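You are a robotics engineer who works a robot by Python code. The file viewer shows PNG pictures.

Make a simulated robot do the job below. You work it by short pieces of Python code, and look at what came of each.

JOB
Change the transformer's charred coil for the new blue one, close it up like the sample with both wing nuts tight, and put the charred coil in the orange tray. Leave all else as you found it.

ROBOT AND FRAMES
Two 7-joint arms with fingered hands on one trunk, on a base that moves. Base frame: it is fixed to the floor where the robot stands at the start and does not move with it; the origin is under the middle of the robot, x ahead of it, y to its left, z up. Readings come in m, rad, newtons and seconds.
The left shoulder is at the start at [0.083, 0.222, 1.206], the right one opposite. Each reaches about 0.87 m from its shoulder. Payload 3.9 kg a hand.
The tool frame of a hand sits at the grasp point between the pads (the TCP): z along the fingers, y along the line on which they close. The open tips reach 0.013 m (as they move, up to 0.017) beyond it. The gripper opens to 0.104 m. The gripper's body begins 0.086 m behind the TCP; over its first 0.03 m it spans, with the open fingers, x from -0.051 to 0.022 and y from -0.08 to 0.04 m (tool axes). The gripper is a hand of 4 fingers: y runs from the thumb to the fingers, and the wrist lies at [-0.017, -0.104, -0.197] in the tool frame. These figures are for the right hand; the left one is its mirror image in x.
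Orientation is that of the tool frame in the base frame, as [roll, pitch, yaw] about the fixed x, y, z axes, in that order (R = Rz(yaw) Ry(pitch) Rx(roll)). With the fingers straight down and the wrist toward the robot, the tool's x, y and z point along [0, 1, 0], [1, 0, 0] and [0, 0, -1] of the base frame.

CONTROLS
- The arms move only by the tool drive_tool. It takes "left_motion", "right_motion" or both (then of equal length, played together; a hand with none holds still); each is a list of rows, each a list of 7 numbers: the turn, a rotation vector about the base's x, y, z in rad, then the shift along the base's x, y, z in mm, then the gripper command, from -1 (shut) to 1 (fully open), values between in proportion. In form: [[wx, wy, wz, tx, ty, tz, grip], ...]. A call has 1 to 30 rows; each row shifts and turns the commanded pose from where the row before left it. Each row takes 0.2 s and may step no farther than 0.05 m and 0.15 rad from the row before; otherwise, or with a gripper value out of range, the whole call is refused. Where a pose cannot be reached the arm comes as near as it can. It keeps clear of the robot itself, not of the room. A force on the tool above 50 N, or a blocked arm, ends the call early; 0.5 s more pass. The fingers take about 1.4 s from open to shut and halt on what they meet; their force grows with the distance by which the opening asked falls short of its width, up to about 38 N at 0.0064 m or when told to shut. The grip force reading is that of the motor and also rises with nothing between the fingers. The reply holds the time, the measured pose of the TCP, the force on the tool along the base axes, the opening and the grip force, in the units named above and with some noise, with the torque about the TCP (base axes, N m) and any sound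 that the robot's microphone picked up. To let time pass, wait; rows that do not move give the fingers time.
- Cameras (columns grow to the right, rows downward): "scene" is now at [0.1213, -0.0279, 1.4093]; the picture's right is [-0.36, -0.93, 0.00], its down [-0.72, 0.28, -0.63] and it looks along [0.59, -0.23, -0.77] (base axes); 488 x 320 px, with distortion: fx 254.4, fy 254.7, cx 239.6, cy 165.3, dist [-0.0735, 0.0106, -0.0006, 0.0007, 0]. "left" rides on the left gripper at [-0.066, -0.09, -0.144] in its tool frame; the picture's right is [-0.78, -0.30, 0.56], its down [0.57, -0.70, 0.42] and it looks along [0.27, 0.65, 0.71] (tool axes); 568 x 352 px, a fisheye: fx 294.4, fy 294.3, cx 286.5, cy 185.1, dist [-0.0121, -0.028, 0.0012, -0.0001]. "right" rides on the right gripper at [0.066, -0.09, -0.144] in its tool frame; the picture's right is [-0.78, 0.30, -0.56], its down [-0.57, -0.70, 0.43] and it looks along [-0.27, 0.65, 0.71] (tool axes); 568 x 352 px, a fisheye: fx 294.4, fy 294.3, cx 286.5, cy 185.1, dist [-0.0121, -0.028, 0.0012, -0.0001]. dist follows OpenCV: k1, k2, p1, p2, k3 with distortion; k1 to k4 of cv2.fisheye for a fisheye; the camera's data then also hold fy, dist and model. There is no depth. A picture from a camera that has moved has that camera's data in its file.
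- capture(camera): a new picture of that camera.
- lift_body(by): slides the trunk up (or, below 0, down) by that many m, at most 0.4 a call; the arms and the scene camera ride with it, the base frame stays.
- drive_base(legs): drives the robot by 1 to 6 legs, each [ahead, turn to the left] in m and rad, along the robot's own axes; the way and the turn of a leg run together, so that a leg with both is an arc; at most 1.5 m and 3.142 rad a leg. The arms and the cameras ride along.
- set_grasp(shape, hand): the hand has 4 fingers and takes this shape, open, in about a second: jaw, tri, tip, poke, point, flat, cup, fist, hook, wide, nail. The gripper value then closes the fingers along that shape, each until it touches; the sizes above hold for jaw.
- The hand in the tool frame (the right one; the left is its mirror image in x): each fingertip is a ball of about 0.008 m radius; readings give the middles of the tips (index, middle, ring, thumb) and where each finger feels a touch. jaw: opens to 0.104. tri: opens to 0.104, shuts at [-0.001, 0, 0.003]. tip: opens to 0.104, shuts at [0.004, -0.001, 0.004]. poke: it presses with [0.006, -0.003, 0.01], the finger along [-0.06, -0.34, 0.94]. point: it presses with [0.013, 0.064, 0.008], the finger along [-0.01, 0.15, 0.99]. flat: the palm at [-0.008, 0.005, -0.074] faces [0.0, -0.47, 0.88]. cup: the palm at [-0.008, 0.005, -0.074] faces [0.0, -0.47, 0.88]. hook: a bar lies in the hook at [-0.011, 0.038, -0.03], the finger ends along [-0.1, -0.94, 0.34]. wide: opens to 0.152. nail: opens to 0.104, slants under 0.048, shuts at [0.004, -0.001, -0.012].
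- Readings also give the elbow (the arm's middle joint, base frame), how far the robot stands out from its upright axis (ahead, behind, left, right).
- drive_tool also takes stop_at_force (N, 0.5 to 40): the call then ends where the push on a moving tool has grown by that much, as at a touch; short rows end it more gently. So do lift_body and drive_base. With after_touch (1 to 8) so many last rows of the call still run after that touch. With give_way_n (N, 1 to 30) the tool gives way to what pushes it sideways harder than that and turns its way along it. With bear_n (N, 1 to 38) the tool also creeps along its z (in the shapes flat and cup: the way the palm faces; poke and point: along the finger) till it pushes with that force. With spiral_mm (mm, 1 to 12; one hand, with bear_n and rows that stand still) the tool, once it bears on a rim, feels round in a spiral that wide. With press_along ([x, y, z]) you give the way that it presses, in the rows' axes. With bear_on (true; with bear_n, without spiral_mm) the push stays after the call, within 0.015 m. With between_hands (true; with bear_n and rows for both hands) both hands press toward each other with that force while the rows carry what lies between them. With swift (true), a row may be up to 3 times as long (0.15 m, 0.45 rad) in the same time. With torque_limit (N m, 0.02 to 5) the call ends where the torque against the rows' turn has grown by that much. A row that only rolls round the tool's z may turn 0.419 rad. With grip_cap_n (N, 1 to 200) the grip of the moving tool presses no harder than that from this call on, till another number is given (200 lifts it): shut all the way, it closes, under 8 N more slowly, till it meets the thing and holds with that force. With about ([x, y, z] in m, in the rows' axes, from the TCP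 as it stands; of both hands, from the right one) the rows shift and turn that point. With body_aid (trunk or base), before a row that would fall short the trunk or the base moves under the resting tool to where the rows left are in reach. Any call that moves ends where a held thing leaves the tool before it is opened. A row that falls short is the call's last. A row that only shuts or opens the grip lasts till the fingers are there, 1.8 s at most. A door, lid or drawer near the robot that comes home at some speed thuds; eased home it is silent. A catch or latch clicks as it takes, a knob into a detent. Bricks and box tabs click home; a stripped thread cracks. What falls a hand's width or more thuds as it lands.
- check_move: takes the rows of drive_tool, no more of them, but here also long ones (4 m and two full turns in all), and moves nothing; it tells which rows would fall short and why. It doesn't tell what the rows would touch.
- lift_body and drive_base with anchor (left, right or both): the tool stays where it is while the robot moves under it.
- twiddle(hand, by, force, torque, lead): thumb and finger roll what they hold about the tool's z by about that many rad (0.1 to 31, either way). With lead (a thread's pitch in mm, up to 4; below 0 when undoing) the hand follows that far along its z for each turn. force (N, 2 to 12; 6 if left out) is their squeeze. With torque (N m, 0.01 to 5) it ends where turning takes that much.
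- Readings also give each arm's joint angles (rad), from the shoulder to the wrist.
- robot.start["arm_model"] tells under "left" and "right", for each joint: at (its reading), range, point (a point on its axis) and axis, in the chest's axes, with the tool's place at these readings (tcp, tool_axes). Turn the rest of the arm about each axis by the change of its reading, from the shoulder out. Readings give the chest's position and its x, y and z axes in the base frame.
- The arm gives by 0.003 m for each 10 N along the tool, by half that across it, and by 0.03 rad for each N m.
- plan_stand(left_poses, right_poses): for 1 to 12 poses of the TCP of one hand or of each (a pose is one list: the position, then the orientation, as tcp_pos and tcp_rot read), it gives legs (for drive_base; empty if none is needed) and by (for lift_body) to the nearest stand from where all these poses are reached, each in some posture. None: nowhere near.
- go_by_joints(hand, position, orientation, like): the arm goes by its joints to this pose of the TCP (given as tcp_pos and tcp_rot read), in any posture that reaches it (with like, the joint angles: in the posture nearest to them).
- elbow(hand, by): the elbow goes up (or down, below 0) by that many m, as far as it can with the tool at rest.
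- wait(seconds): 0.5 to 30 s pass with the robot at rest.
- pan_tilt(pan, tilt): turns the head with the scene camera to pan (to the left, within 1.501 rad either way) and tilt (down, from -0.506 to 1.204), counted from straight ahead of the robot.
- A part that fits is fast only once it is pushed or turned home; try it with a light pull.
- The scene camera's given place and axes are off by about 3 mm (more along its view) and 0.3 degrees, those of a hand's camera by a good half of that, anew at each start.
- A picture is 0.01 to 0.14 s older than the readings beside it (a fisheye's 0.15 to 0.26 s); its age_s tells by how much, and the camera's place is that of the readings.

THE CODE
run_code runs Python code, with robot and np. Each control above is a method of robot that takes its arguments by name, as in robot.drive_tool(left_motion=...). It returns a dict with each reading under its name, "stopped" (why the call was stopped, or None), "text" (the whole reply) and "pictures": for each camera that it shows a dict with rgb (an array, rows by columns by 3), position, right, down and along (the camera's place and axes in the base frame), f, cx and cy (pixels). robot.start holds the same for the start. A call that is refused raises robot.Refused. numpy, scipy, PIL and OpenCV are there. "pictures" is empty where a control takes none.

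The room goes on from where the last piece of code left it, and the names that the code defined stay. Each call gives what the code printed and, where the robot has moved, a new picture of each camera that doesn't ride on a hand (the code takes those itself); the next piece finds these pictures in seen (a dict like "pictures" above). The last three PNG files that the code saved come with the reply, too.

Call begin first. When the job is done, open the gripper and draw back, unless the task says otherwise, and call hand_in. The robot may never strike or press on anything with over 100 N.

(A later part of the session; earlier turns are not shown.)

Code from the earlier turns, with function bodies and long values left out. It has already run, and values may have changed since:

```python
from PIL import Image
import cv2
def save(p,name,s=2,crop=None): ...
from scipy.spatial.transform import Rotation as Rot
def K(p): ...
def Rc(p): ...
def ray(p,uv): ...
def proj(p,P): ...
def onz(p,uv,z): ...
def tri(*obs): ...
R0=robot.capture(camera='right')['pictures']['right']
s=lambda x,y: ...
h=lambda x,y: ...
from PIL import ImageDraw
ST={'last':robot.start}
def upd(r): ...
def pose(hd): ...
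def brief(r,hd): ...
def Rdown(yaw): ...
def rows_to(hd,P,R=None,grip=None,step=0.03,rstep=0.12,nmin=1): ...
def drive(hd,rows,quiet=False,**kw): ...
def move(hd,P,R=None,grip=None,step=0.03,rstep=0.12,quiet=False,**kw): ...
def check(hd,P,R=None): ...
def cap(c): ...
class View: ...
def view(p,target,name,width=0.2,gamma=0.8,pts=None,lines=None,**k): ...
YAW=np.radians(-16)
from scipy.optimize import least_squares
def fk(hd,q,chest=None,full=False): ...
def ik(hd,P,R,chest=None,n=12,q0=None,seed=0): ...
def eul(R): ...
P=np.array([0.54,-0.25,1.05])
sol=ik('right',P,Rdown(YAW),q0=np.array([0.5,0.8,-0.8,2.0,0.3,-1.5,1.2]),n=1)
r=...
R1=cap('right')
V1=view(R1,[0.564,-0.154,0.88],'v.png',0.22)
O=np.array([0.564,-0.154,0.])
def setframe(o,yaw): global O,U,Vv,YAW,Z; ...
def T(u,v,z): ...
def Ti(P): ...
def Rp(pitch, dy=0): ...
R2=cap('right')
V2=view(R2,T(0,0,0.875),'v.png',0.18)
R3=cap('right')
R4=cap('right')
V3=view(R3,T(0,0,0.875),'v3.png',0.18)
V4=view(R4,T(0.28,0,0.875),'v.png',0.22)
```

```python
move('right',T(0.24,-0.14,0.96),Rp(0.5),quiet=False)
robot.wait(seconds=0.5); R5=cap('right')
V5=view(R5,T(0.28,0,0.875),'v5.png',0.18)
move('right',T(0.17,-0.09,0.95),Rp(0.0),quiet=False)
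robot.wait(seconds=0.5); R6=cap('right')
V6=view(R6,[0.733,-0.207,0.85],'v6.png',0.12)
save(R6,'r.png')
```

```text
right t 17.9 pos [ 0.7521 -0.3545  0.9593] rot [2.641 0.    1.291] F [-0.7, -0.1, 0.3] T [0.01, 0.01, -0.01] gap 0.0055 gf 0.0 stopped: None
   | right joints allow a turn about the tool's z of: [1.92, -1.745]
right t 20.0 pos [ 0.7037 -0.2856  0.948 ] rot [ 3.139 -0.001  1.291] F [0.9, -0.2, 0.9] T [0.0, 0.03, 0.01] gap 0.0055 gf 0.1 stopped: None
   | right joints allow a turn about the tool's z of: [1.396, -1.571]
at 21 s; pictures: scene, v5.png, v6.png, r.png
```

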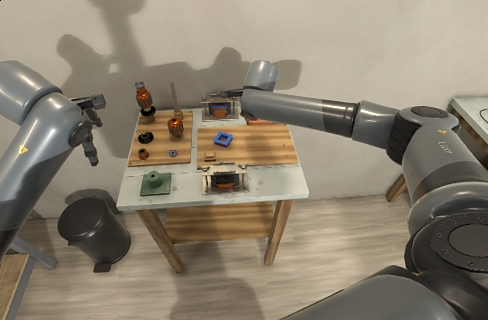

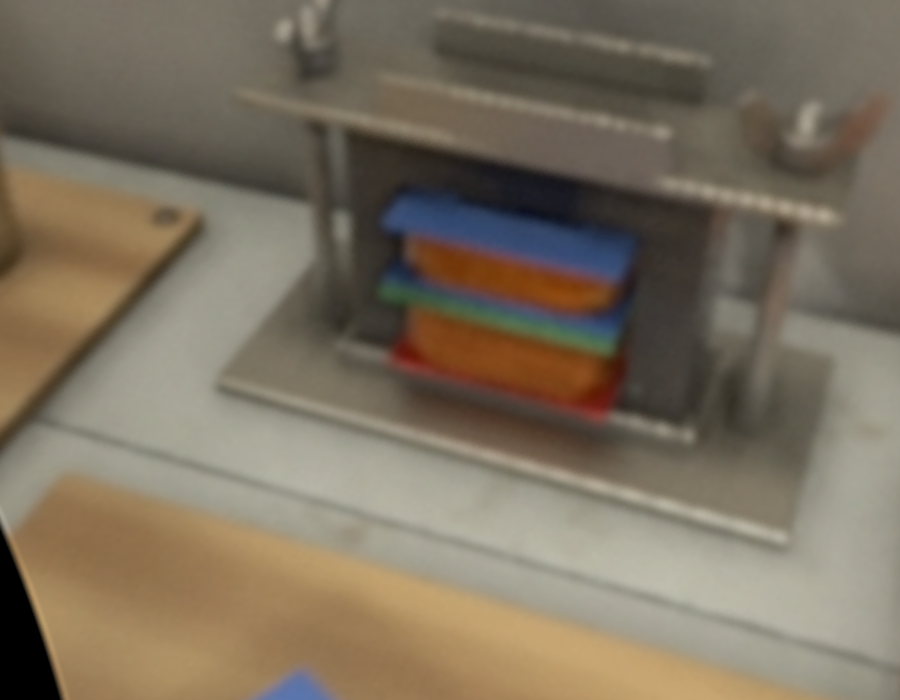

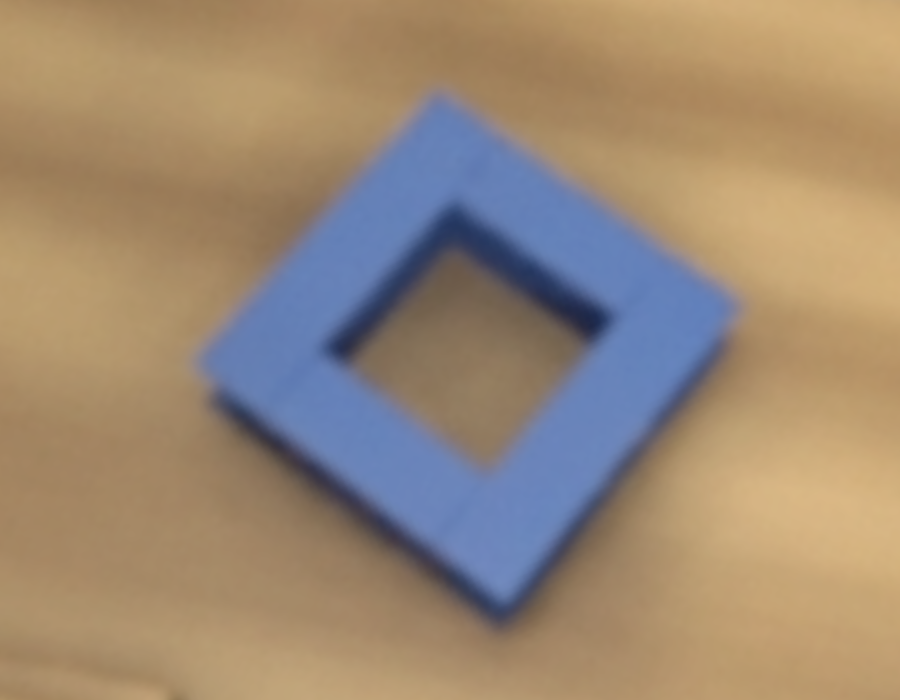

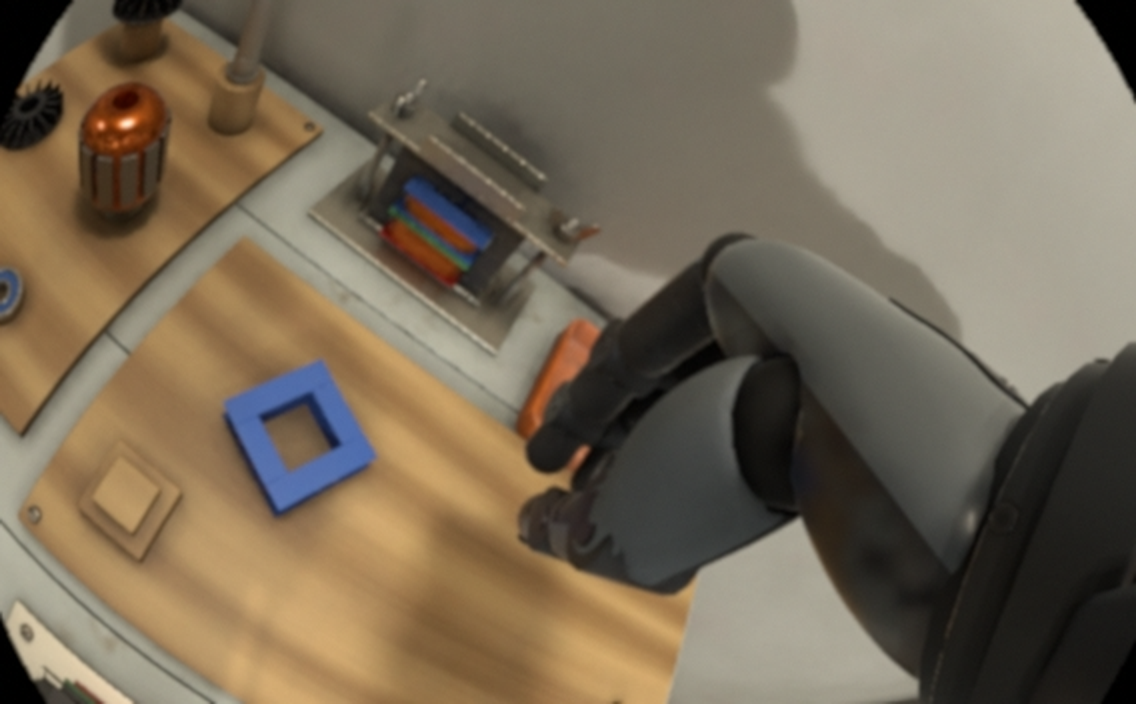

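```python
def tt(name,*obs):
    X,e=tri(*obs); print(name,X,'T',Ti(X),[tuple(map(float,a)) for a in e]); return X
a=tt('plate FL',(V1,(172,316)),(V2,(132,230)))
b=tt('plate FR',(V1,(714,528)),(V2,(817,330)),(V3,(762,478)))
c=tt('fl FL',(V1,(305,362)),(V2,(268,190)),(V3,(260,224)))
d=tt('fl FR',(V1,(568,460)),(V2,(600,230)),(V3,(572,348)))
e=tt('fl BL',(V1,(362,226)),(V2,(356,156)),(V3,(362,138)))
f=tt('fl BR',(V1,(620,322)),(V2,(652,186)),(V3,(652,238)))
g=tt('stud R',(V1,(706,432)),(V2,(774,200)),(V3,(750,322)))
hh=tt('stud L',(V1,(236,257)),(V2,(218,143)))
tt('wing R1',(V1,(648,400)),(V2,(700,180)),(V3,(682,292)))
tt('wing R2',(V1,(766,442)),(V2,(862,200)),(V3,(830,348)))
tt('wing L1',(V1,(176,224)),(V2,(168,128)))
tt('wing L2',(V1,(286,266)),(V2,(272,136)))
tt('green FR',(V2,(532,508)),(V3,(502,554)),(V1,(522,524)))
tt('green FL',(V2,(270,446)),(V1,(326,452)))
tt('red FR',(V2,(538,607)),(V3,(502,616)))
tt('screw BR',(V2,(758,573)),(V3,(742,549)))
tt('base BR',(V2,(818,568)),(V3,(806,542)))
tt('blue L',(V6,(196,364)),(V3,(650,46)))
tt('blue F',(V6,(506,608)),(V3,(764,136)))
tt('blue R',(V6,(742,306)),(V3,(896,76)))
tt('blue B',(V6,(440,88)),(V3,(780,2)),(V5,(300,670)),(V4,(356,596)))
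for n,uv in (('BL',(228,193)),('BR',(758,388)),('FL',(172,316)),('FR',(714,528))): print(n,Ti(onz(V1,uv,b[2])))
```

```text
plate FL [ 0.5616 -0.0898  0.8973] T [-0.02    0.061   0.8973] [(2.0, -0.7), (-2.5, 0.0)]
plate FR [ 0.5233 -0.2151  0.9001] T [-0.0223 -0.07    0.9001] [(-4.6, -4.4), (7.1, -6.0), (-0.5, 8.8)]
fl FL [ 0.5502 -0.1232  0.9103] T [-0.0218  0.0258  0.9103] [(-0.3, -3.0), (-2.1, -4.9), (1.7, 7.4)]
fl FR [ 0.5334 -0.1824  0.9105] T [-0.0216 -0.0357  0.9105] [(0.1, -3.6), (-1.0, -5.9), (-0.1, 9.0)]
fl BL [ 0.5828 -0.1317  0.9092] T [0.0119 0.0266 0.9092] [(-2.9, 0.5), (2.3, -0.2), (1.0, 0.1)]
fl BR [ 0.5653 -0.1912  0.9099] T [ 0.0115 -0.0354  0.9099] [(-3.6, -1.8), (0.6, -3.5), (3.5, 5.2)]
stud R [ 0.5414 -0.2096  0.9148] T [-0.0064 -0.0597  0.9148] [(-6.8, -5.5), (5.7, -8.7), (2.7, 12.5)]
stud L [ 0.5716 -0.1057  0.9132] T [-0.006   0.0486  0.9132] [(0.8, -0.2), (-1.0, -0.0)]
wing R1 [ 0.5465 -0.1979  0.9155] T [-0.0047 -0.047   0.9155] [(-1.9, -2.0), (0.4, -3.4), (1.6, 5.1)]
wing R2 [ 0.5399 -0.2222  0.9151] T [-0.0044 -0.0723  0.9151] [(-7.5, -3.5), (6.2, -4.9), (4.1, 6.6)]
wing L1 [ 0.5779 -0.0919  0.9146] T [-0.0037  0.0635  0.9146] [(2.7, -0.8), (-3.1, -0.1)]
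wing L2 [ 0.5698 -0.1175  0.9152] T [-0.0045  0.0367  0.9152] [(1.5, -0.3), (-1.8, -0.0)]
green FR [ 0.5254 -0.1746  0.8643] T [-0.0314 -0.0304  0.8643] [(1.7, -1.7), (2.5, 2.3), (-3.2, -0.5)]
green FL [ 0.5391 -0.1247  0.8638] T [-0.032   0.0213  0.8638] [(1.9, -0.1), (-1.3, 0.3)]
red FR [ 0.5257 -0.1753  0.8441] T [-0.0309 -0.031   0.8441] [(-3.9, -1.1), (3.3, 1.3)]
screw BR [ 0.5666 -0.2195  0.8274] T [ 0.0205 -0.0623  0.8274] [(-0.3, -0.1), (0.3, 0.1)]
base BR [ 0.5738 -0.2332  0.8252] T [ 0.0313 -0.0734  0.8252] [(-0.2, -0.1), (0.1, 0.1)]
blue L [ 0.737  -0.1722  0.843 ] T [0.1714 0.0302 0.843 ] [(-2.5, 0.2), (1.1, 0.2)]
blue F [ 0.6989 -0.2104  0.8431] T [ 0.1453 -0.0171  0.8431] [(-4.7, 0.5), (2.2, 0.2)]
blue R [ 0.7376 -0.2464  0.8444] T [ 0.1924 -0.041   0.8444] [(-10.8, 1.7), (5.3, -0.1)]
blue B [ 0.7774 -0.209   0.8421] T [0.2203 0.006  0.8421] [(-6.6, -1.8), (2.5, -3.4), (4.5, 2.1), (-2.3, 4.9)]
BL [0.0118 0.0608 0.9001]
BR [ 0.0112 -0.0707  0.9001]
FL [-0.0209  0.0605  0.9001]
FR [-0.0228 -0.0712  0.9001]
at 21 s; pictures: none, as the robot has not moved
```

```python
setframe(T(-0.0058,-0.0052,0),np.radians(-16.1)); print(O)
move('right',T(0.0,-0.10,1.0),Rp(0.0),quiet=False)
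ims=[]
for sh in ('tri','nail','tip'):
    r=upd(robot.set_grasp(shape=sh,hand='right')); print(sh,r['right_fingertips'],r['right_finger_gap'])
    for g in (-0.4,-0.8):
        r=drive('right',[[0,0,0,0,0,0,g]],quiet=True); r=upd(robot.wait(seconds=0.5)); print('  ',g,r['right_fingertips'],r['right_finger_gap'])
    p=cap('right'); save(p,sh+'.png',1.6)
print(r['right_joint angles'])
```

```text
[ 0.557  -0.1574  0.    ]
right t 22.4 pos [ 0.5294 -0.2539  1.0035] rot [-3.14  -0.002  1.292] F [0.0, 0.1, 0.3] T [-0.02, 0.0, -0.02] gap 0.0055 gf 0.2 stopped: None
   | right joints allow a turn about the tool's z of: [1.571, -4.189]
tri [[0.0115, 0.0576, 0.0023], [-0.0111, 0.0578, 0.0041], [-0.0306, -0.007, -0.0505], [0.0, -0.0589, 0.0018]] 0.1014
   -0.4 [[0.0096, 0.0228, 0.0036], [-0.0107, 0.0225, 0.0038], [-0.0303, -0.0064, -0.0535], [0.0002, -0.0243, 0.0024]] 0.0314
   -0.8 [[0.0089, 0.0132, 0.0043], [-0.0112, 0.0127, 0.0037], [-0.0303, -0.0064, -0.0535], [-0.0005, -0.0146, 0.0028]] 0.0087
nail [[0.0118, 0.0567, 0.0037], [-0.0108, -0.0033, -0.0429], [-0.0303, -0.0064, -0.0535], [0.0001, -0.0592, 0.0028]] 0.0957
   -0.4 [[0.0083, 0.0218, -0.0125], [-0.0113, -0.0034, -0.0463], [-0.0303, -0.0064, -0.0535], [0.0015, -0.0242, -0.0131]] 0.0313
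   -0.8 [[0.0076, 0.0122, -0.0119], [-0.0104, -0.004, -0.0456], [-0.0303, -0.0064, -0.0535], [0.0011, -0.014, -0.0129]] 0.0099
tip [[0.0113, 0.0541, 0.0041], [-0.0104, -0.004, -0.0456], [-0.0303, -0.0064, -0.0535], [-0.0004, -0.0594, 0.0023]] 0.0973
   -0.4 [[0.0088, 0.0225, 0.0037], [-0.011, -0.004, -0.0453], [-0.0303, -0.0064, -0.0535], [0.0004, -0.0239, 0.0035]] 0.0274
   -0.8 [[0.008, 0.012, 0.0041], [-0.0113, -0.0034, -0.0457], [-0.0303, -0.0064, -0.0535], [0.0, -0.0138, 0.0029]] 0.0102
[0.661, 1.431, -0.988, 2.293, 0.628, -1.229, 1.501]
at 38 s; pictures: scene, tri.png, nail.png, tip.png
```

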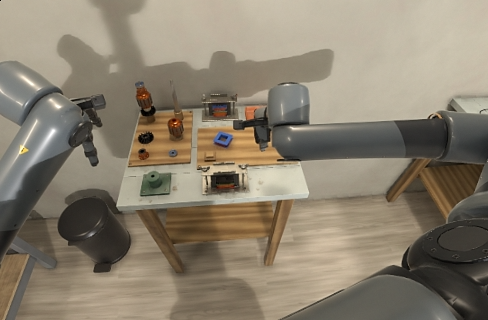

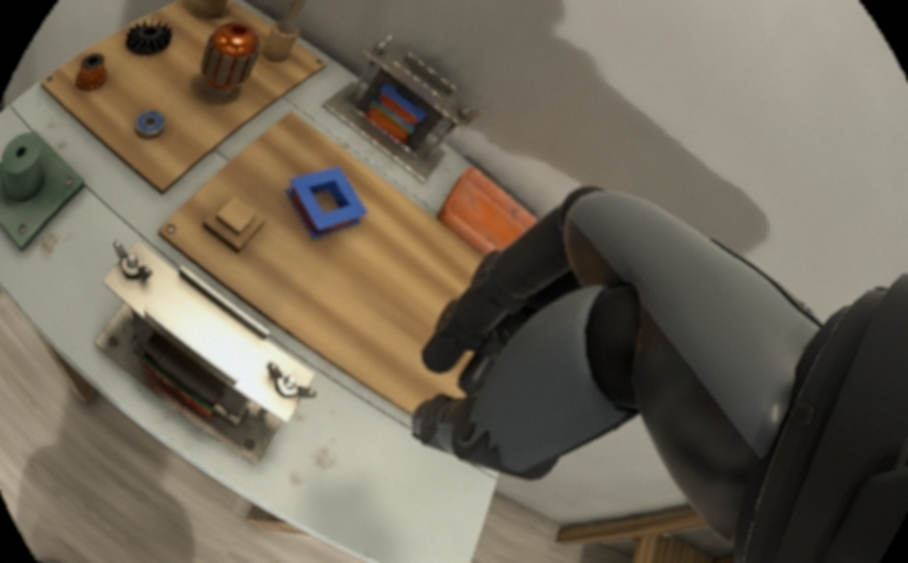

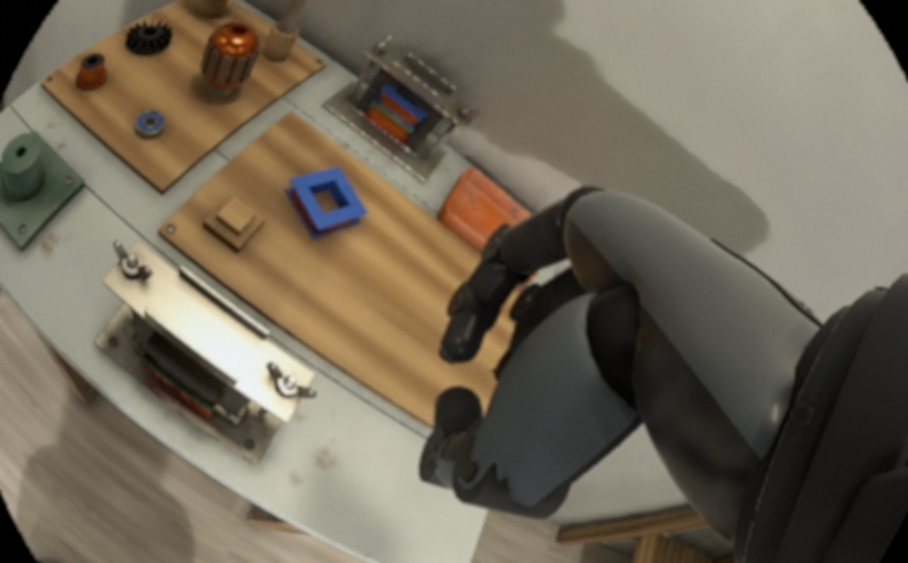

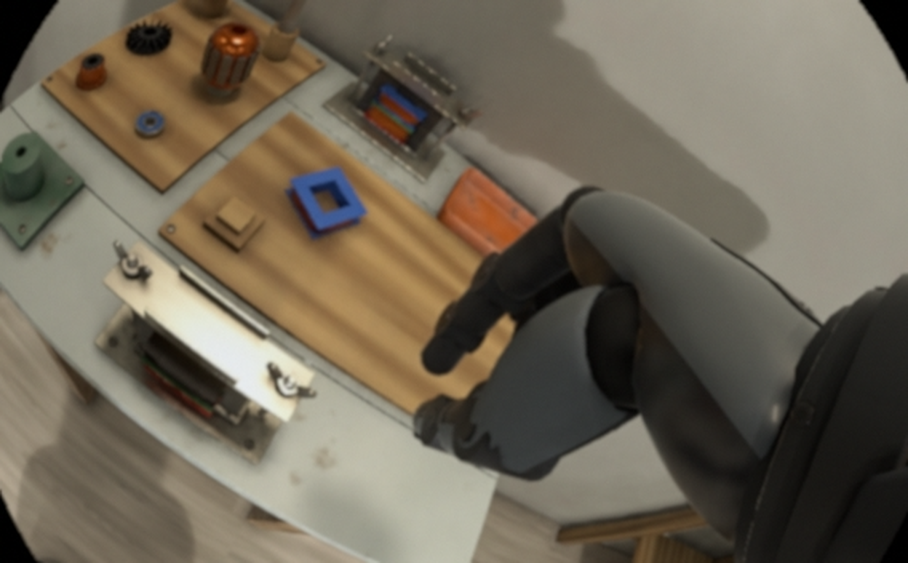

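```python
def avgpose(hd,n=4):
    Ps=[];Rs=[]
    for i in range(n):
        r=upd(robot.wait(seconds=0.5)); P,R=pose(hd); Ps.append(P);Rs.append(R)
    return np.mean(Ps,0),Rot.from_matrix(np.array(Rs)).mean().as_matrix(),np.std(Ps,0),np.std([r_ for r_ in (Rot.from_matrix(np.array(Rs))*Rot.from_matrix(Rs[0]).inv()).as_rotvec()],0)
print(avgpose('right',8))
cs=[cap('right') for i in range(4)]
for c in cs: print(c['position'],c['along'],c['right'])
P,R,_,_=avgpose('right',6)
print((cs[0]['position']-P)@R, Rc(cs[0]).T@R)
print(np.std([np.asarray(c['rgb'],float) for c in cs],0).mean())
for dy in (-1.5,-1.2,-0.8,0.8,1.2,1.5):
    o=ik('right',T(0,-0.055,0.92),Rp(0,dy),q0=np.array(ST['last']['right_joint angles']),n=1); print(dy,o)
for dy in (-1.5,-1.2,-0.8,0.8,1.2,1.5):
    o=ik('right',T(0,0.055,0.92),Rp(0,dy),q0=np.array(ST['last']['right_joint angles']),n=1); print(dy,o)
```

```text
(array([ 0.5292, -0.2541,  1.003 ]), array([[ 0.2733,  0.9619, -0.0029],
       [ 0.9619, -0.2733,  0.0029],
       [ 0.002 , -0.0036, -1.    ]]), array([0., 0., 0.]), array([0., 0., 0.]))
[ 0.4615 -0.1658  1.1467] [ 0.5486 -0.4313 -0.7162] [ 0.0743 -0.8281  0.5556]
[ 0.4615 -0.1658  1.1467] [ 0.5486 -0.4313 -0.7162] [ 0.0743 -0.8281  0.5556]
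[ 0.4615 -0.1658  1.1467] [ 0.5486 -0.4313 -0.7162] [ 0.0743 -0.8281  0.5556]
[ 0.4615 -0.1658  1.1467] [ 0.5486 -0.4313 -0.7162] [ 0.0743 -0.8281  0.5556]
[ 0.0667 -0.0898 -0.1432] [[-0.7752  0.2958 -0.5582]
 [-0.5728 -0.7018  0.4237]
 [-0.2664  0.6481  0.7133]]
2.2427491745231807
-1.5 [(np.float64(0.003912861885541297), array([ 1.535 ,  0.8065, -1.8933,  1.726 ,  1.4962, -1.5972,  2.9981]), array([ 0.3562, -0.3328,  1.3063]))]
-1.2 [(np.float64(0.2048511383811702), array([ 1.3826,  0.9021, -1.7583,  1.8557,  1.1894, -1.6533,  2.7971]), array([ 0.3392, -0.3668,  1.2778]))]
-0.8 [(np.float64(0.36287037407699896), array([ 1.1405,  1.0117, -1.5695,  1.9866,  0.8042, -1.6443,  2.4351]), array([ 0.3051, -0.4074,  1.2369]))]
0.8 [(np.float64(0.45277957551581816), array([ 0.3844,  1.175 , -0.769 ,  2.0605,  0.8112, -0.8241,  0.4564]), array([ 0.1727, -0.4744,  1.1638]))]
1.2 [(np.float64(0.5487688094461913), array([ 0.4704,  1.1865, -0.7469,  1.9645,  1.298 , -0.815 , -0.2071]), array([ 0.1884, -0.4732,  1.1763]))]
1.5 [(np.float64(0.6733379264294139), array([ 0.5026,  1.0996, -0.6656,  1.8399,  1.5446, -1.    , -0.6629]), array([ 0.2035, -0.4601,  1.1622]))]
-1.5 [(np.float64(0.01921223678878814), array([ 1.584 ,  0.4546, -1.875 ,  1.3894,  1.6472, -1.6331,  2.9828]), array([ 0.3804, -0.2337,  1.2912]))]
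-1.2 [(np.float64(0.16819285695471242), array([ 1.5738,  0.532 , -1.8789,  1.5577,  1.4432, -1.5847,  2.8338]), array([ 0.3782, -0.2561,  1.2947]))]
-0.8 [(np.float64(0.332907783185177), array([ 1.3055,  0.676 , -1.6364,  1.733 ,  0.9621, -1.6742,  2.5107]), array([ 0.3591, -0.3154,  1.2371]))]
0.8 [(np.float64(0.5763959232580493), array([ 0.6561,  0.9377, -1.0082,  1.9369,  0.6619, -0.9287,  0.6634]), array([ 0.2457, -0.4216,  1.1423]))]
1.2 [(np.float64(0.6468440649500284), array([ 0.7176,  0.9649, -0.9809,  1.8664,  1.0929, -0.8337,  0.0528]), array([ 0.2553, -0.4239,  1.1587]))]
1.5 [(np.float64(0.7533990708541183), array([ 0.8133,  0.9569, -1.0006,  1.7599,  1.4498, -0.873 , -0.4264]), array([ 0.2731, -0.4167,  1.1745]))]
at 45 s; pictures: scene
```

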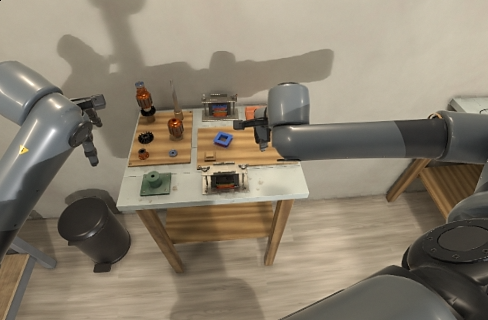

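```python
def snap(hd,n=3):
    upd(robot.wait(seconds=0.5))
    cs=[cap(hd) for i in range(n)]
    p=dict(cs[-1]); p['rgb']=np.clip(np.mean([np.asarray(c['rgb'],float) for c in cs],0)+.5,0,255).astype(np.uint8)
    p['tcp']=pose(hd); p['q']=ST['last'][hd+'_joint angles']; p['fk']=fk(hd,p['q']); p['tips']=np.array(ST['last'][hd+'_fingertips'])
    return p
CAL=[]
for dy in (0,-0.7,0.7,1.4,2.1):
    r=move('right',T(0,-0.0545,0.96),Rp(0,dy),rstep=0.14)
    p=snap('right'); CAL.append(p); P,R=p['tcp']
    print(dy,(p['position']-P)@R,Rot.from_matrix(R.T@Rc(p)).as_rotvec(),p['q'],(p['fk'][0]-P)*1000)
W=Image.new('RGB',(568*2,352*3))
for i,p in enumerate(CAL): W.paste(Image.fromarray(p['rgb']),((i%2)*568,(i//2)*352))
W.save('m.png')
```

```text
right t 46.4 pos [ 0.5425 -0.2103  0.9575] rot [-3.141  0.     1.293] F [-0.1, 0.7, 0.4] T [-0.01, 0.0, 0.02] gap 0.0102 gf 0.0 stopped: None
   | right joints allow a turn about the tool's z of: [1.571, -4.189]
0 [ 0.0667 -0.091  -0.1443] [-0.6307  0.8201  2.4412] [0.675, 1.206, -1.084, 2.176, 0.473, -1.299, 1.546] [-0.4816  0.3935 -0.0671]
right t 48.6 pos [ 0.5443 -0.2082  0.9598] rot [-3.14   0.003  0.58 ] F [0.4, -0.6, -0.1] T [0.0, 0.02, 0.01] gap 0.0102 gf 0.1 stopped: None
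   | right joints allow a turn about the tool's z of: [0.873, -4.887]
-0.7 [ 0.0656 -0.089  -0.1424] [-0.6272  0.8201  2.441 ] [0.738, 0.918, -1.045, 2.023, 0.527, -1.874, 2.07] [ 0.068  -1.1419  0.1098]
right t 51.7 pos [ 0.5424 -0.2109  0.9593] rot [3.139 0.004 1.987] F [0.2, -0.4, 0.0] T [0.0, -0.02, -0.02] gap 0.0102 gf 0.0 stopped: None
   | right joints allow a turn about the tool's z of: [2.269, -3.491]
0.7 [ 0.0653 -0.0892 -0.1448] [-0.626   0.8208  2.4398] [0.719, 1.408, -1.119, 2.162, 0.78, -0.731, 0.82] [ 0.3121 -0.3916  0.3531]
right t 54.0 pos [ 0.5417 -0.209   0.9574] rot [-3.14  -0.001  2.7  ] F [0.4, -0.1, 0.2] T [0.02, -0.01, 0.0] gap 0.0102 gf 0.1 stopped: None
   | right joints allow a turn about the tool's z of: [2.967, -2.793]
1.4 [ 0.0675 -0.089  -0.1454] [-0.6281  0.8151  2.442 ] [0.925, 1.375, -1.157, 1.953, 1.756, -0.717, -0.51] [ 0.1396 -0.4075  1.1367]
right t 56.0 pos [ 0.542  -0.2107  0.9633] rot [ 3.141  0.003 -2.9  ] F [0.3, -0.1, 0.0] T [0.01, 0.01, -0.05] gap 0.0102 gf 0.1 stopped: None
   | right joints allow a turn about the tool's z of: [3.665, -2.094]
2.1 [ 0.0657 -0.0887 -0.1428] [-0.6311  0.8188  2.4409] [0.958, 1.145, -1.038, 1.613, 2.047, -1.236, -1.316] [-0.1755  0.7486  0.0515]
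at 56 s; pictures: scene, m.png
```

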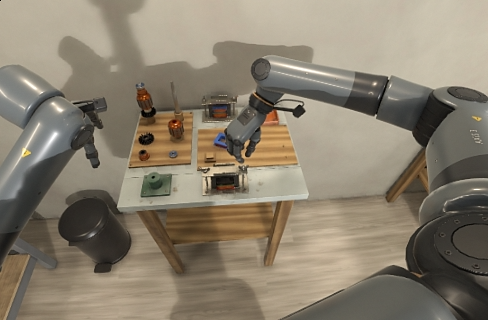

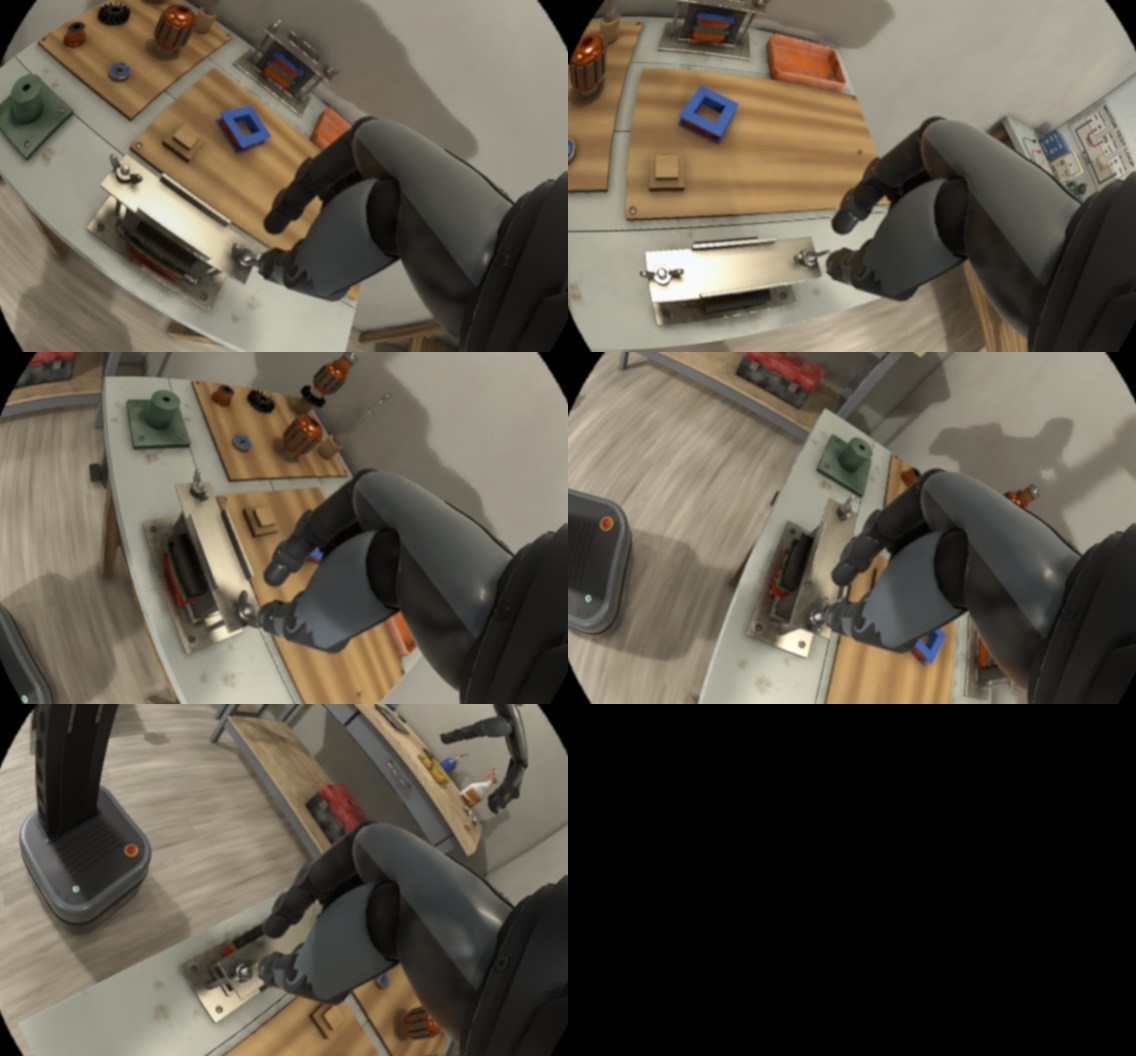

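```python
def orth(M):
    u,_,vt=np.linalg.svd(M); return u@vt
CT={'right':np.array([0.066,-0.09,-0.144]),'left':np.array([-0.066,-0.09,-0.144])}
CR={'right':Rot.from_matrix(np.array([p['tcp'][1].T@orth(Rc(p)) for p in CAL])).mean().as_matrix()}
print(CR['right'].T)
def camtcp(p,hd='right'):
    R=orth(Rc(p))@CR[hd].T; return p['position']-R@CT[hd],R
for p in CAL:
    a,Ra_=camtcp(p); print(Ti(a),Ti(p['tcp'][0]),Ti(p['fk'][0]),'tilt',Ra_[:2,2],p['tcp'][1][:2,2],p['fk'][1][:2,2])
def ortho(p,C,half=0.02,N=200,halfv=None):
    # top-down rectified patch on the horizontal plane through C; up = +u, right = -v
    hv=half if halfv is None else halfv
    sc=2*half/N; M=int(round(2*hv/sc))
    a=(np.arange(M)-(M-1)/2)*sc; b=(np.arange(N)-(N-1)/2)*sc
    aa,bb=np.meshgrid(a,b)
    Pw=np.array(C)[None,:]-aa.ravel()[:,None]*Vv-bb.ravel()[:,None]*U
    uv=proj(p,Pw).astype(np.float32)
    return cv2.remap(np.asarray(p['rgb'],np.uint8),uv[:,0].reshape(N,M),uv[:,1].reshape(N,M),cv2.INTER_CUBIC)
def mont(ims,name,cols=4,cross=True,gamma=0.85):
    h_,w_=ims[0].shape[:2]; rows=(len(ims)+cols-1)//cols
    W=Image.new('RGB',(w_*min(cols,len(ims)),h_*rows)); dr=ImageDraw.Draw(W)
    for i,a in enumerate(ims):
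        x,y=(i%cols)*w_,(i//cols)*h_
        W.paste(Image.fromarray((255*(a/255.)**gamma).astype(np.uint8)),(x,y))
        if cross:
            cx,cy=x+(w_-1)/2,y+(h_-1)/2
            for s_ in (-1,1):
                dr.line([cx+s_*4,cy,cx+s_*12,cy],fill=(0,255,0)); dr.line([cx,cy+s_*4,cx,cy+s_*12],fill=(0,255,0))
        dr.text((x+3,y+3),str(i),fill=(255,0,0))
    W.save(name)
ims=[]
for C in (T(0,-0.0545,0.914),T(0,0.0545,0.914),T(0.0263,-0.057,0.8274),T(-0.0263,-0.057,0.8274)):
    ims+=[ortho(p,C,0.02,220) for p in CAL]
mont(ims,'m.png',5)
```

```text
[[-0.7759  0.2966 -0.5568]
 [-0.5724 -0.702   0.4237]
 [-0.2653  0.6474  0.7145]]
[-0.0001 -0.0542  0.9582] [ 0.0007 -0.0547  0.9577] [ 0.0001 -0.0545  0.9576] tilt [ 0.0004 -0.001 ] [-0.0006  0.0002] [-0.0008  0.0003]
[ 0.0016 -0.0541  0.9602] [ 0.0008 -0.0533  0.9618] [ 0.0012 -0.0543  0.9619] tilt [-0.0016 -0.0009] [-0.0028 -0.0012] [-0.0027 -0.0017]
[ 0.0017 -0.055   0.9601] [ 0.0007 -0.0555  0.9593] [ 0.0011 -0.0558  0.9597] tilt [0.0046 0.0004] [ 0.0045 -0.0013] [ 0.0044 -0.0018]
[-0.0017 -0.0529  0.9584] [-0.0004 -0.0537  0.9572] [-0.0002 -0.0541  0.9583] tilt [-0.0035 -0.0033] [-0.0025 -0.0006] [-0.0017 -0.002 ]
[ 0.0003 -0.0537  0.9621] [ 0.0004 -0.0551  0.9632] [ 0.     -0.0545  0.9633] tilt [0.0003 0.0011] [-0.0011  0.0003] [-0.0007 -0.0006]
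at 56 s; pictures: m.png
```

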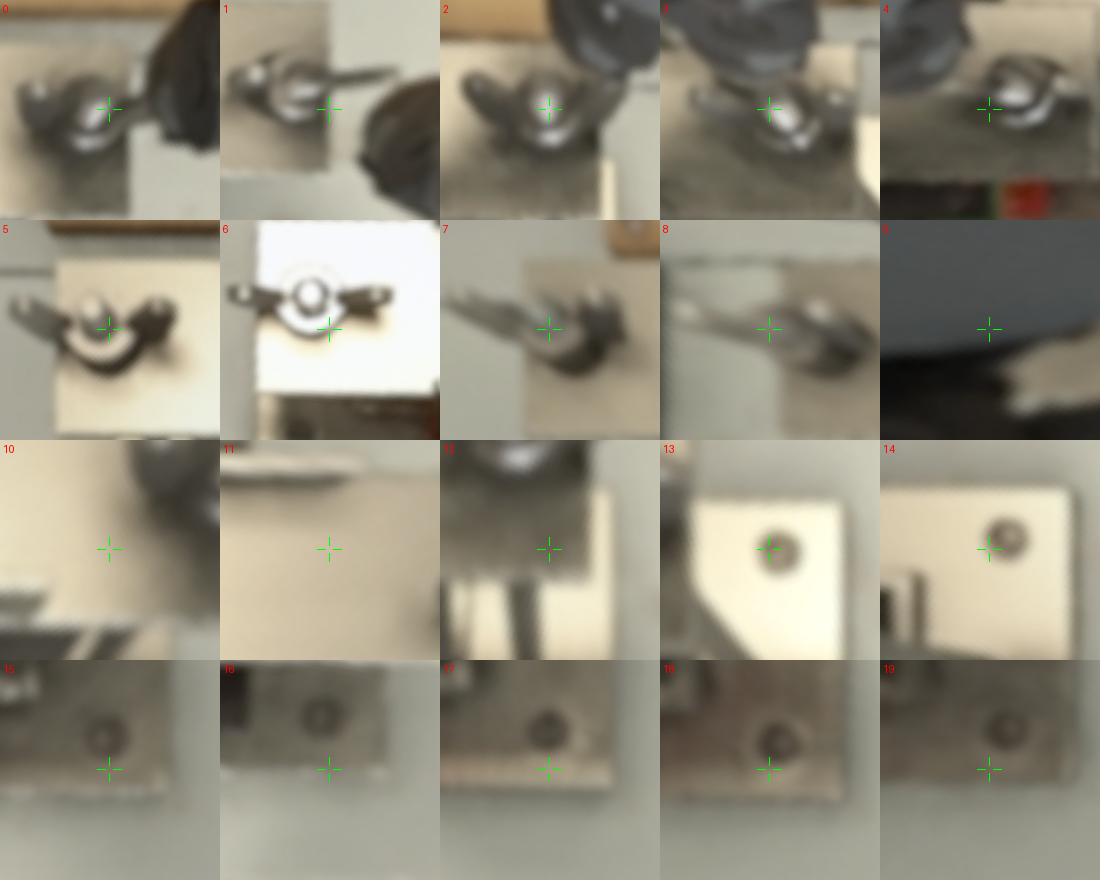

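```python
ALL=CAL+[R1,R2,R3,R4,R6,R0]
h1=lambda x,y:(x,y)
FE={'bearing':onz(CAL[0],(119.5,70.5),0.836),'green':onz(CAL[0],(26,87),0.865),'bscrew':onz(CAL[0],(137.5,146.5),0.828),'peg':onz(CAL[0],(186,137),0.843),'stain':onz(CAL[0],(258,302),0.821),'blue':np.array([0.7375,-0.2095,0.843])}
for k,v in FE.items(): print(k,v)
def patches(keys,views,name,half=0.02,N=100):
    ims=[]
    for k in keys:
        ims+=[ortho(p,FE[k],half,N) for p in views]
    mont(ims,name,len(views))
patches(list(FE)[:5],ALL,'m.png',0.02,104)
patches(['blue'],ALL,'m2.png',0.045,104)
```

```text
bearing [ 0.7385 -0.0306  0.836 ]
green [0.6392 0.049  0.865 ]
bscrew [ 0.6525 -0.0977  0.828 ]
peg [ 0.6789 -0.1443  0.843 ]
stain [ 0.5299 -0.269   0.821 ]
blue [ 0.7375 -0.2095  0.843 ]
at 56 s; pictures: m.png, m2.png
```

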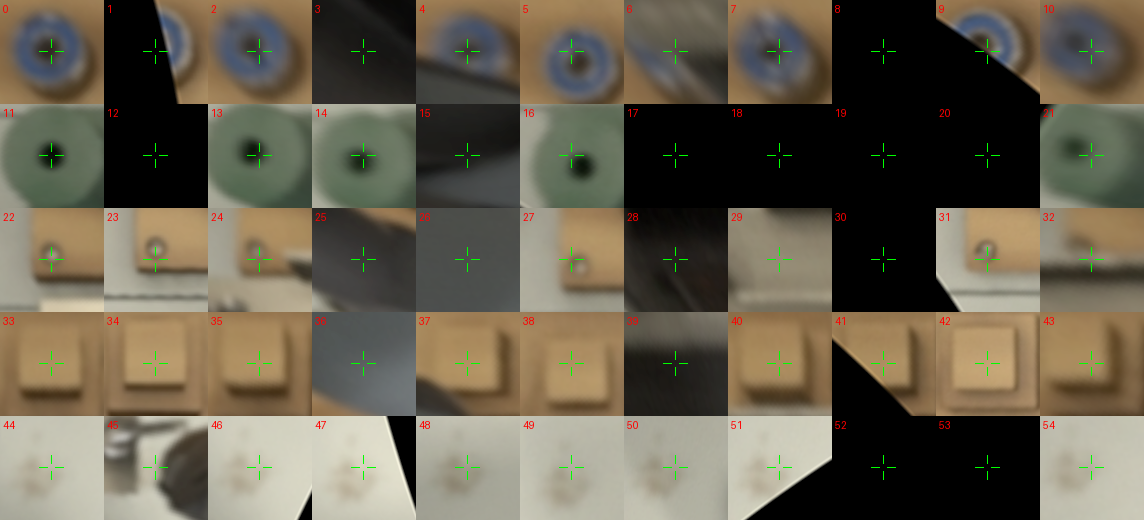

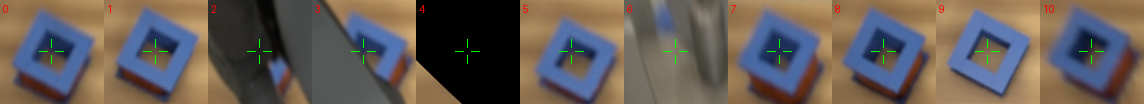

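```python
FE.update({'scrFR':T(-0.0198,-0.057,0.8274),'scrBR':T(0.0263,-0.057,0.8274),'scrFL':T(-0.0198,0.057,0.8274),'stain':FE['stain']-0.005*U+0.005*Vv})
FE['stain2']=onz(CAL[0],(243,322),0.821)
patches(['scrFR','scrBR','scrFL','stain','stain2'],ALL,'m.png',0.015,104)
def match(pref,p,C,half,search=0.007,sc=0.0002):
    N=int(round(2*half/sc)); N2=int(round(2*(half+search)/sc))
    a=ortho(pref,C,half,N).astype(np.float32); b=ortho(p,C,half+search,N2).astype(np.float32)
    m=cv2.matchTemplate(b,a,cv2.TM_CCOEFF_NORMED); _,mx,_,loc=cv2.minMaxLoc(m)
    dx=(loc[0]-(N2-N)/2)*sc; dy=(loc[1]-(N2-N)/2)*sc
    return mx,C-dx*Vv-dy*U,(dx,dy)
spec={'bearing':(0,0.012),'green':(0,0.009),'bscrew':(0,0.005),'peg':(9,0.010),'stain':(0,0.012),'stain2':(2,0.008),'blue':(9,0.028),'scrFR':(2,0.005),'scrBR':(3,0.006),'scrFL':(2,0.005)}
spec['peg']=(1,0.016)
OB=[]
for k,(ri,hf) in spec.items():
    s_=k+' '
    for i,p in enumerate(ALL):
        mx,C,d=match(ALL[ri],p,FE[k],hf); s_+=' %d:%.2f(%.1f,%.1f)'%(i,mx,d[0]*1e3,d[1]*1e3)
        OB.append((k,i,mx,proj(p,C)))
    print(s_)
```

```text
bearing  0:1.00(0.0,0.0) 1:0.36(0.2,-1.6) 2:0.90(-1.6,-1.4) 3:0.12(1.4,0.4) 4:0.38(2.6,-1.2) 5:0.89(4.0,5.4) 6:0.17(-7.0,-2.2) 7:0.88(-1.6,0.6) 8:0.00(-7.0,-7.0) 9:0.28(-1.6,-1.2) 10:0.81(-4.4,-3.2)
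green  0:1.00(0.0,0.0) 1:0.00(-7.0,-7.0) 2:0.99(-3.0,-1.6) 3:0.98(-1.4,2.4) 4:0.46(-7.0,-5.8) 5:1.00(4.0,4.4) 6:0.00(-7.0,-7.0) 7:0.00(-7.0,-7.0) 8:0.00(-7.0,-7.0) 9:0.00(-7.0,-7.0) 10:0.97(-6.6,-2.8)
bscrew  0:1.00(0.0,0.0) 1:0.85(0.2,-2.2) 2:0.82(-1.2,-1.0) 3:-0.14(-7.0,7.0) 4:0.15(3.8,7.0) 5:0.89(3.0,4.8) 6:0.51(6.8,1.2) 7:0.46(5.8,4.2) 8:0.00(-7.0,-7.0) 9:0.53(-0.4,-2.2) 10:0.47(2.0,0.8)
peg  0:0.98(-0.4,2.2) 1:1.00(0.0,0.0) 2:0.92(-1.8,1.0) 3:-0.21(7.0,7.0) 4:0.81(-2.0,2.6) 5:0.96(2.0,7.0) 6:0.55(-7.0,-7.0) 7:0.85(-2.0,1.6) 8:0.69(-0.4,0.8) 9:0.86(-1.4,2.0) 10:0.80(-7.0,-0.4)
stain  0:1.00(0.0,0.0) 1:0.53(-5.4,-6.6) 2:0.96(-0.6,-2.0) 3:0.97(1.2,0.8) 4:0.90(3.0,-1.8) 5:0.76(7.0,-1.8) 6:0.65(3.4,-7.0) 7:0.27(7.0,7.0) 8:0.00(-7.0,-7.0) 9:0.00(-7.0,-7.0) 10:0.82(-1.0,-5.2)
stain2  0:0.96(1.6,-0.6) 1:0.99(-0.8,-1.8) 2:1.00(0.0,0.0) 3:0.88(-1.6,3.8) 4:0.81(0.6,0.0) 5:0.20(-1.0,4.2) 6:0.69(-4.6,0.0) 7:0.00(7.0,-3.2) 8:0.00(-7.0,-7.0) 9:0.00(-7.0,-7.0) 10:0.76(7.0,-7.0)
blue  0:0.88(0.8,1.4) 1:0.90(0.6,-1.0) 2:0.25(6.0,-7.0) 3:0.54(0.4,3.2) 4:0.02(0.0,1.6) 5:0.93(3.2,7.0) 6:0.07(4.2,-7.0) 7:0.78(-1.0,0.8) 8:0.87(-0.4,-0.2) 9:1.00(0.0,0.0) 10:0.79(-2.8,-1.2)
scrFR  0:0.94(0.0,1.0) 1:0.95(-0.6,-2.8) 2:1.00(0.0,0.0) 3:0.95(1.8,2.0) 4:0.93(3.6,-0.6) 5:0.95(3.2,4.2) 6:0.76(0.4,1.6) 7:0.84(0.2,1.4) 8:0.00(-7.0,-7.0) 9:0.00(-7.0,-7.0) 10:0.91(-1.4,-1.4)
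scrBR  0:0.54(7.0,-7.0) 1:0.57(2.6,6.4) 2:0.46(-6.8,7.0) 3:1.00(0.0,0.0) 4:0.99(1.2,-2.2) 5:0.84(-7.0,3.4) 6:0.46(-1.4,-2.0) 7:0.72(-0.8,-1.2) 8:0.00(-7.0,-7.0) 9:0.00(-7.0,-7.0) 10:0.98(-3.2,-3.6)
scrFL  0:0.87(0.0,2.0) 1:0.88(-0.6,-1.8) 2:1.00(0.0,0.0) 3:0.91(1.4,3.0) 4:0.84(5.8,5.8) 5:0.91(4.0,5.0) 6:0.00(-7.0,-2.8) 7:0.00(-7.0,-7.0) 8:0.00(-7.0,-7.0) 9:0.00(6.6,-7.0) 10:0.91(0.2,0.2)
at 56 s; pictures: m.png
```

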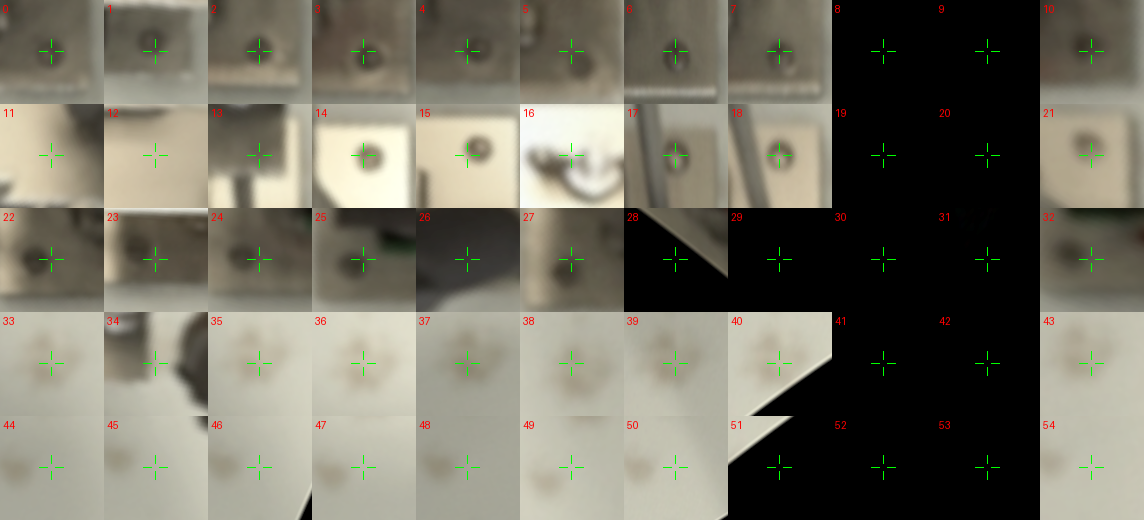

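```python
good={'bearing':[0,2,7],'green':[0,2,3],'bscrew':[0,1,2],'peg':[0,1,2,4,7,9],'stain':[0,2,3,4],'stain2':[0,1,2,4],'blue':[0,1,7,8,9],'scrFR':[0,1,2,3,4,6,7],'scrBR':[3,4,7],'scrFL':[0,1,2,3]}
obs=[(k,i,uv) for k,i,mx,uv in OB if i in good[k]]
keys=list(good)
def mkcam(p,P,R,dc,hd='right'):
    q=dict(p); Rm=R@Rot.from_rotvec(dc[3:]).as_matrix()@CR[hd]
    q['position']=P+R@(CT[hd]+dc[:3]); q['right'],q['down'],q['along']=Rm.T; return q
def BA(src,sp=0.0007,sr=0.0015,idx=None):
    ob=[o for o in obs if idx is None or o[1] in idx]
    def f(x):
        dc=x[:6]; X=x[6:6+3*len(keys)].reshape(-1,3); dp=x[6+3*len(keys):].reshape(-1,6)
        cams={}
        for i in set(o[1] for o in ob):
            P,R=src(ALL[i]); cams[i]=mkcam(ALL[i],P+dp[i,:3],Rot.from_rotvec(dp[i,3:]).as_matrix()@R,dc)
        res=[(proj(cams[i],X[keys.index(k)])-uv)/0.35 for k,i,uv in ob]
        return np.r_[np.ravel(res),dc[:3]/0.002,dc[3:]/0.003,(dp[:,:3]/sp).ravel(),(dp[:,3:]/sr).ravel(),((X-[FE[k] for k in keys])/0.02).ravel()]
    x0=np.r_[np.zeros(6),np.ravel([FE[k] for k in keys]),np.zeros(6*len(ALL))]
    s_=least_squares(f,x0,x_scale=0.001,loss='soft_l1'); x=s_.x
    sd=np.sqrt(np.diag(np.linalg.inv(s_.jac.T@s_.jac)))
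    print('cost',s_.cost,'dc',x[:6]*1000,'sd',sd[:6]*1000,'px rms',np.sqrt(np.mean(s_.fun[:2*len(ob)]**2))*.35)
    return x
x=BA(camtcp)
for k,X in zip(keys,x[6:6+3*len(keys)].reshape(-1,3)): print(k,Ti(X))
print(x[6+3*len(keys):].reshape(-1,6)*1000)
I5=[0,1,2,3,4]
x1=BA(camtcp,idx=I5); x2=BA(lambda p:p['tcp'],idx=I5); x3=BA(lambda p:p['fk'],idx=I5)
x4=BA(lambda p:fk('right',p['q'],(np.array([0,0,1.2728]),np.eye(3))),idx=I5)
```

```text
cost 20.460057010478724 dc [-1.253  -0.8784  0.5137 -2.4026 -0.0555  1.2172] sd [0.7392 0.8259 1.2446 2.6841 2.0384 2.6081] px rms 0.2684267378767535
bearing [0.1394 0.1709 0.8374]
green [0.0208 0.2164 0.8696]
bscrew [0.0754 0.0826 0.8296]
peg [0.1106 0.0458 0.8454]
stain [ 0.0026 -0.1115  0.8174]
stain2 [-0.0225 -0.1077  0.821 ]
blue [ 0.1866 -0.0014  0.8442]
scrFR [-0.0185 -0.0585  0.8236]
scrBR [ 0.0294 -0.0575  0.826 ]
scrFL [-0.0194  0.0568  0.8246]
[[ 1.7115  0.3698 -0.148   0.2798 -0.4273  0.1827]
 [-0.2915  0.1627  0.1908 -0.0973  0.1709  0.5516]
 [-0.4476  0.0599 -0.2684 -0.4352  0.3391  0.4085]
 [ 1.0054 -0.5975  0.3616  0.0592 -0.4754 -0.3271]
 [-0.3845  0.148  -0.2158  0.0342  0.6007 -0.7025]
 [ 0.     -0.     -0.      0.      0.     -0.    ]
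 [-0.2552 -0.0391 -0.2746 -0.1112  0.0825  0.0915]
 [ 0.2517 -0.5078  0.5372  0.2063 -0.5853 -0.6628]
 [ 0.017   0.1094  0.027   0.0829 -0.0227  0.0388]
 [-0.2711  0.1255 -0.1018  0.0031  0.1151  0.2221]
 [ 0.      0.      0.      0.      0.      0.    ]]
cost 17.274244317602296 dc [-0.9178 -0.9333 -0.012  -1.6581 -0.6725  0.2976] sd [1.2541 1.5165 1.9456 2.7241 2.4865 2.9868] px rms 0.29175942908372166
cost 16.991046253624734 dc [-0.9167 -0.7186 -0.0648 -3.1824 -0.2882  0.2673] sd [1.2292 1.5177 1.947  3.2761 2.4642 2.9818] px rms 0.288203906596136
cost 15.617568666022104 dc [-0.867  -0.8477 -0.0336 -2.5366  0.0454  0.2635] sd [1.2297 1.5184 1.9457 3.0434 2.4518 2.9813] px rms 0.27269269693378617
cost 21.4825035046425 dc [-0.3281 -0.5218  0.0637 -0.1914 -1.2139  0.1465] sd [1.2089 1.4287 1.9442 2.4176 2.7165 2.9653] px rms 0.29640262204165835
at 56 s; pictures: none, as the robot has not moved
```

```python
DC={'right':x[:6].copy(),'left':np.zeros(6)}
dp=x[6+3*len(keys):].reshape(-1,6)
CA=[]
for i,p in enumerate(ALL):
    P,R=camtcp(p); CA.append(mkcam(p,P+dp[i,:3],Rot.from_rotvec(dp[i,3:]).as_matrix()@R,DC['right']))
LM={k:X for k,X in zip(keys,x[6:6+3*len(keys)].reshape(-1,3))}
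vs=[CA[i] for i in (0,1,2,3,4,7)]
ims=[]
for C in (T(0.004,-0.055,0.912),T(0.004,0.055,0.912),T(0.004,-0.055,0.897),T(0.004,0.055,0.897)):
    ims+=[ortho(p,C,0.0225,180) for p in vs]
mont(ims,'m.png',6)
Va=view(CA[6],T(0.004,-0.055,0.905),'v.png',0.06)
Vb=view(CA[7],T(0.004,-0.055,0.905),'v2.png',0.06)
```

```text
at 56 s; pictures: m.png, v.png, v2.png
```

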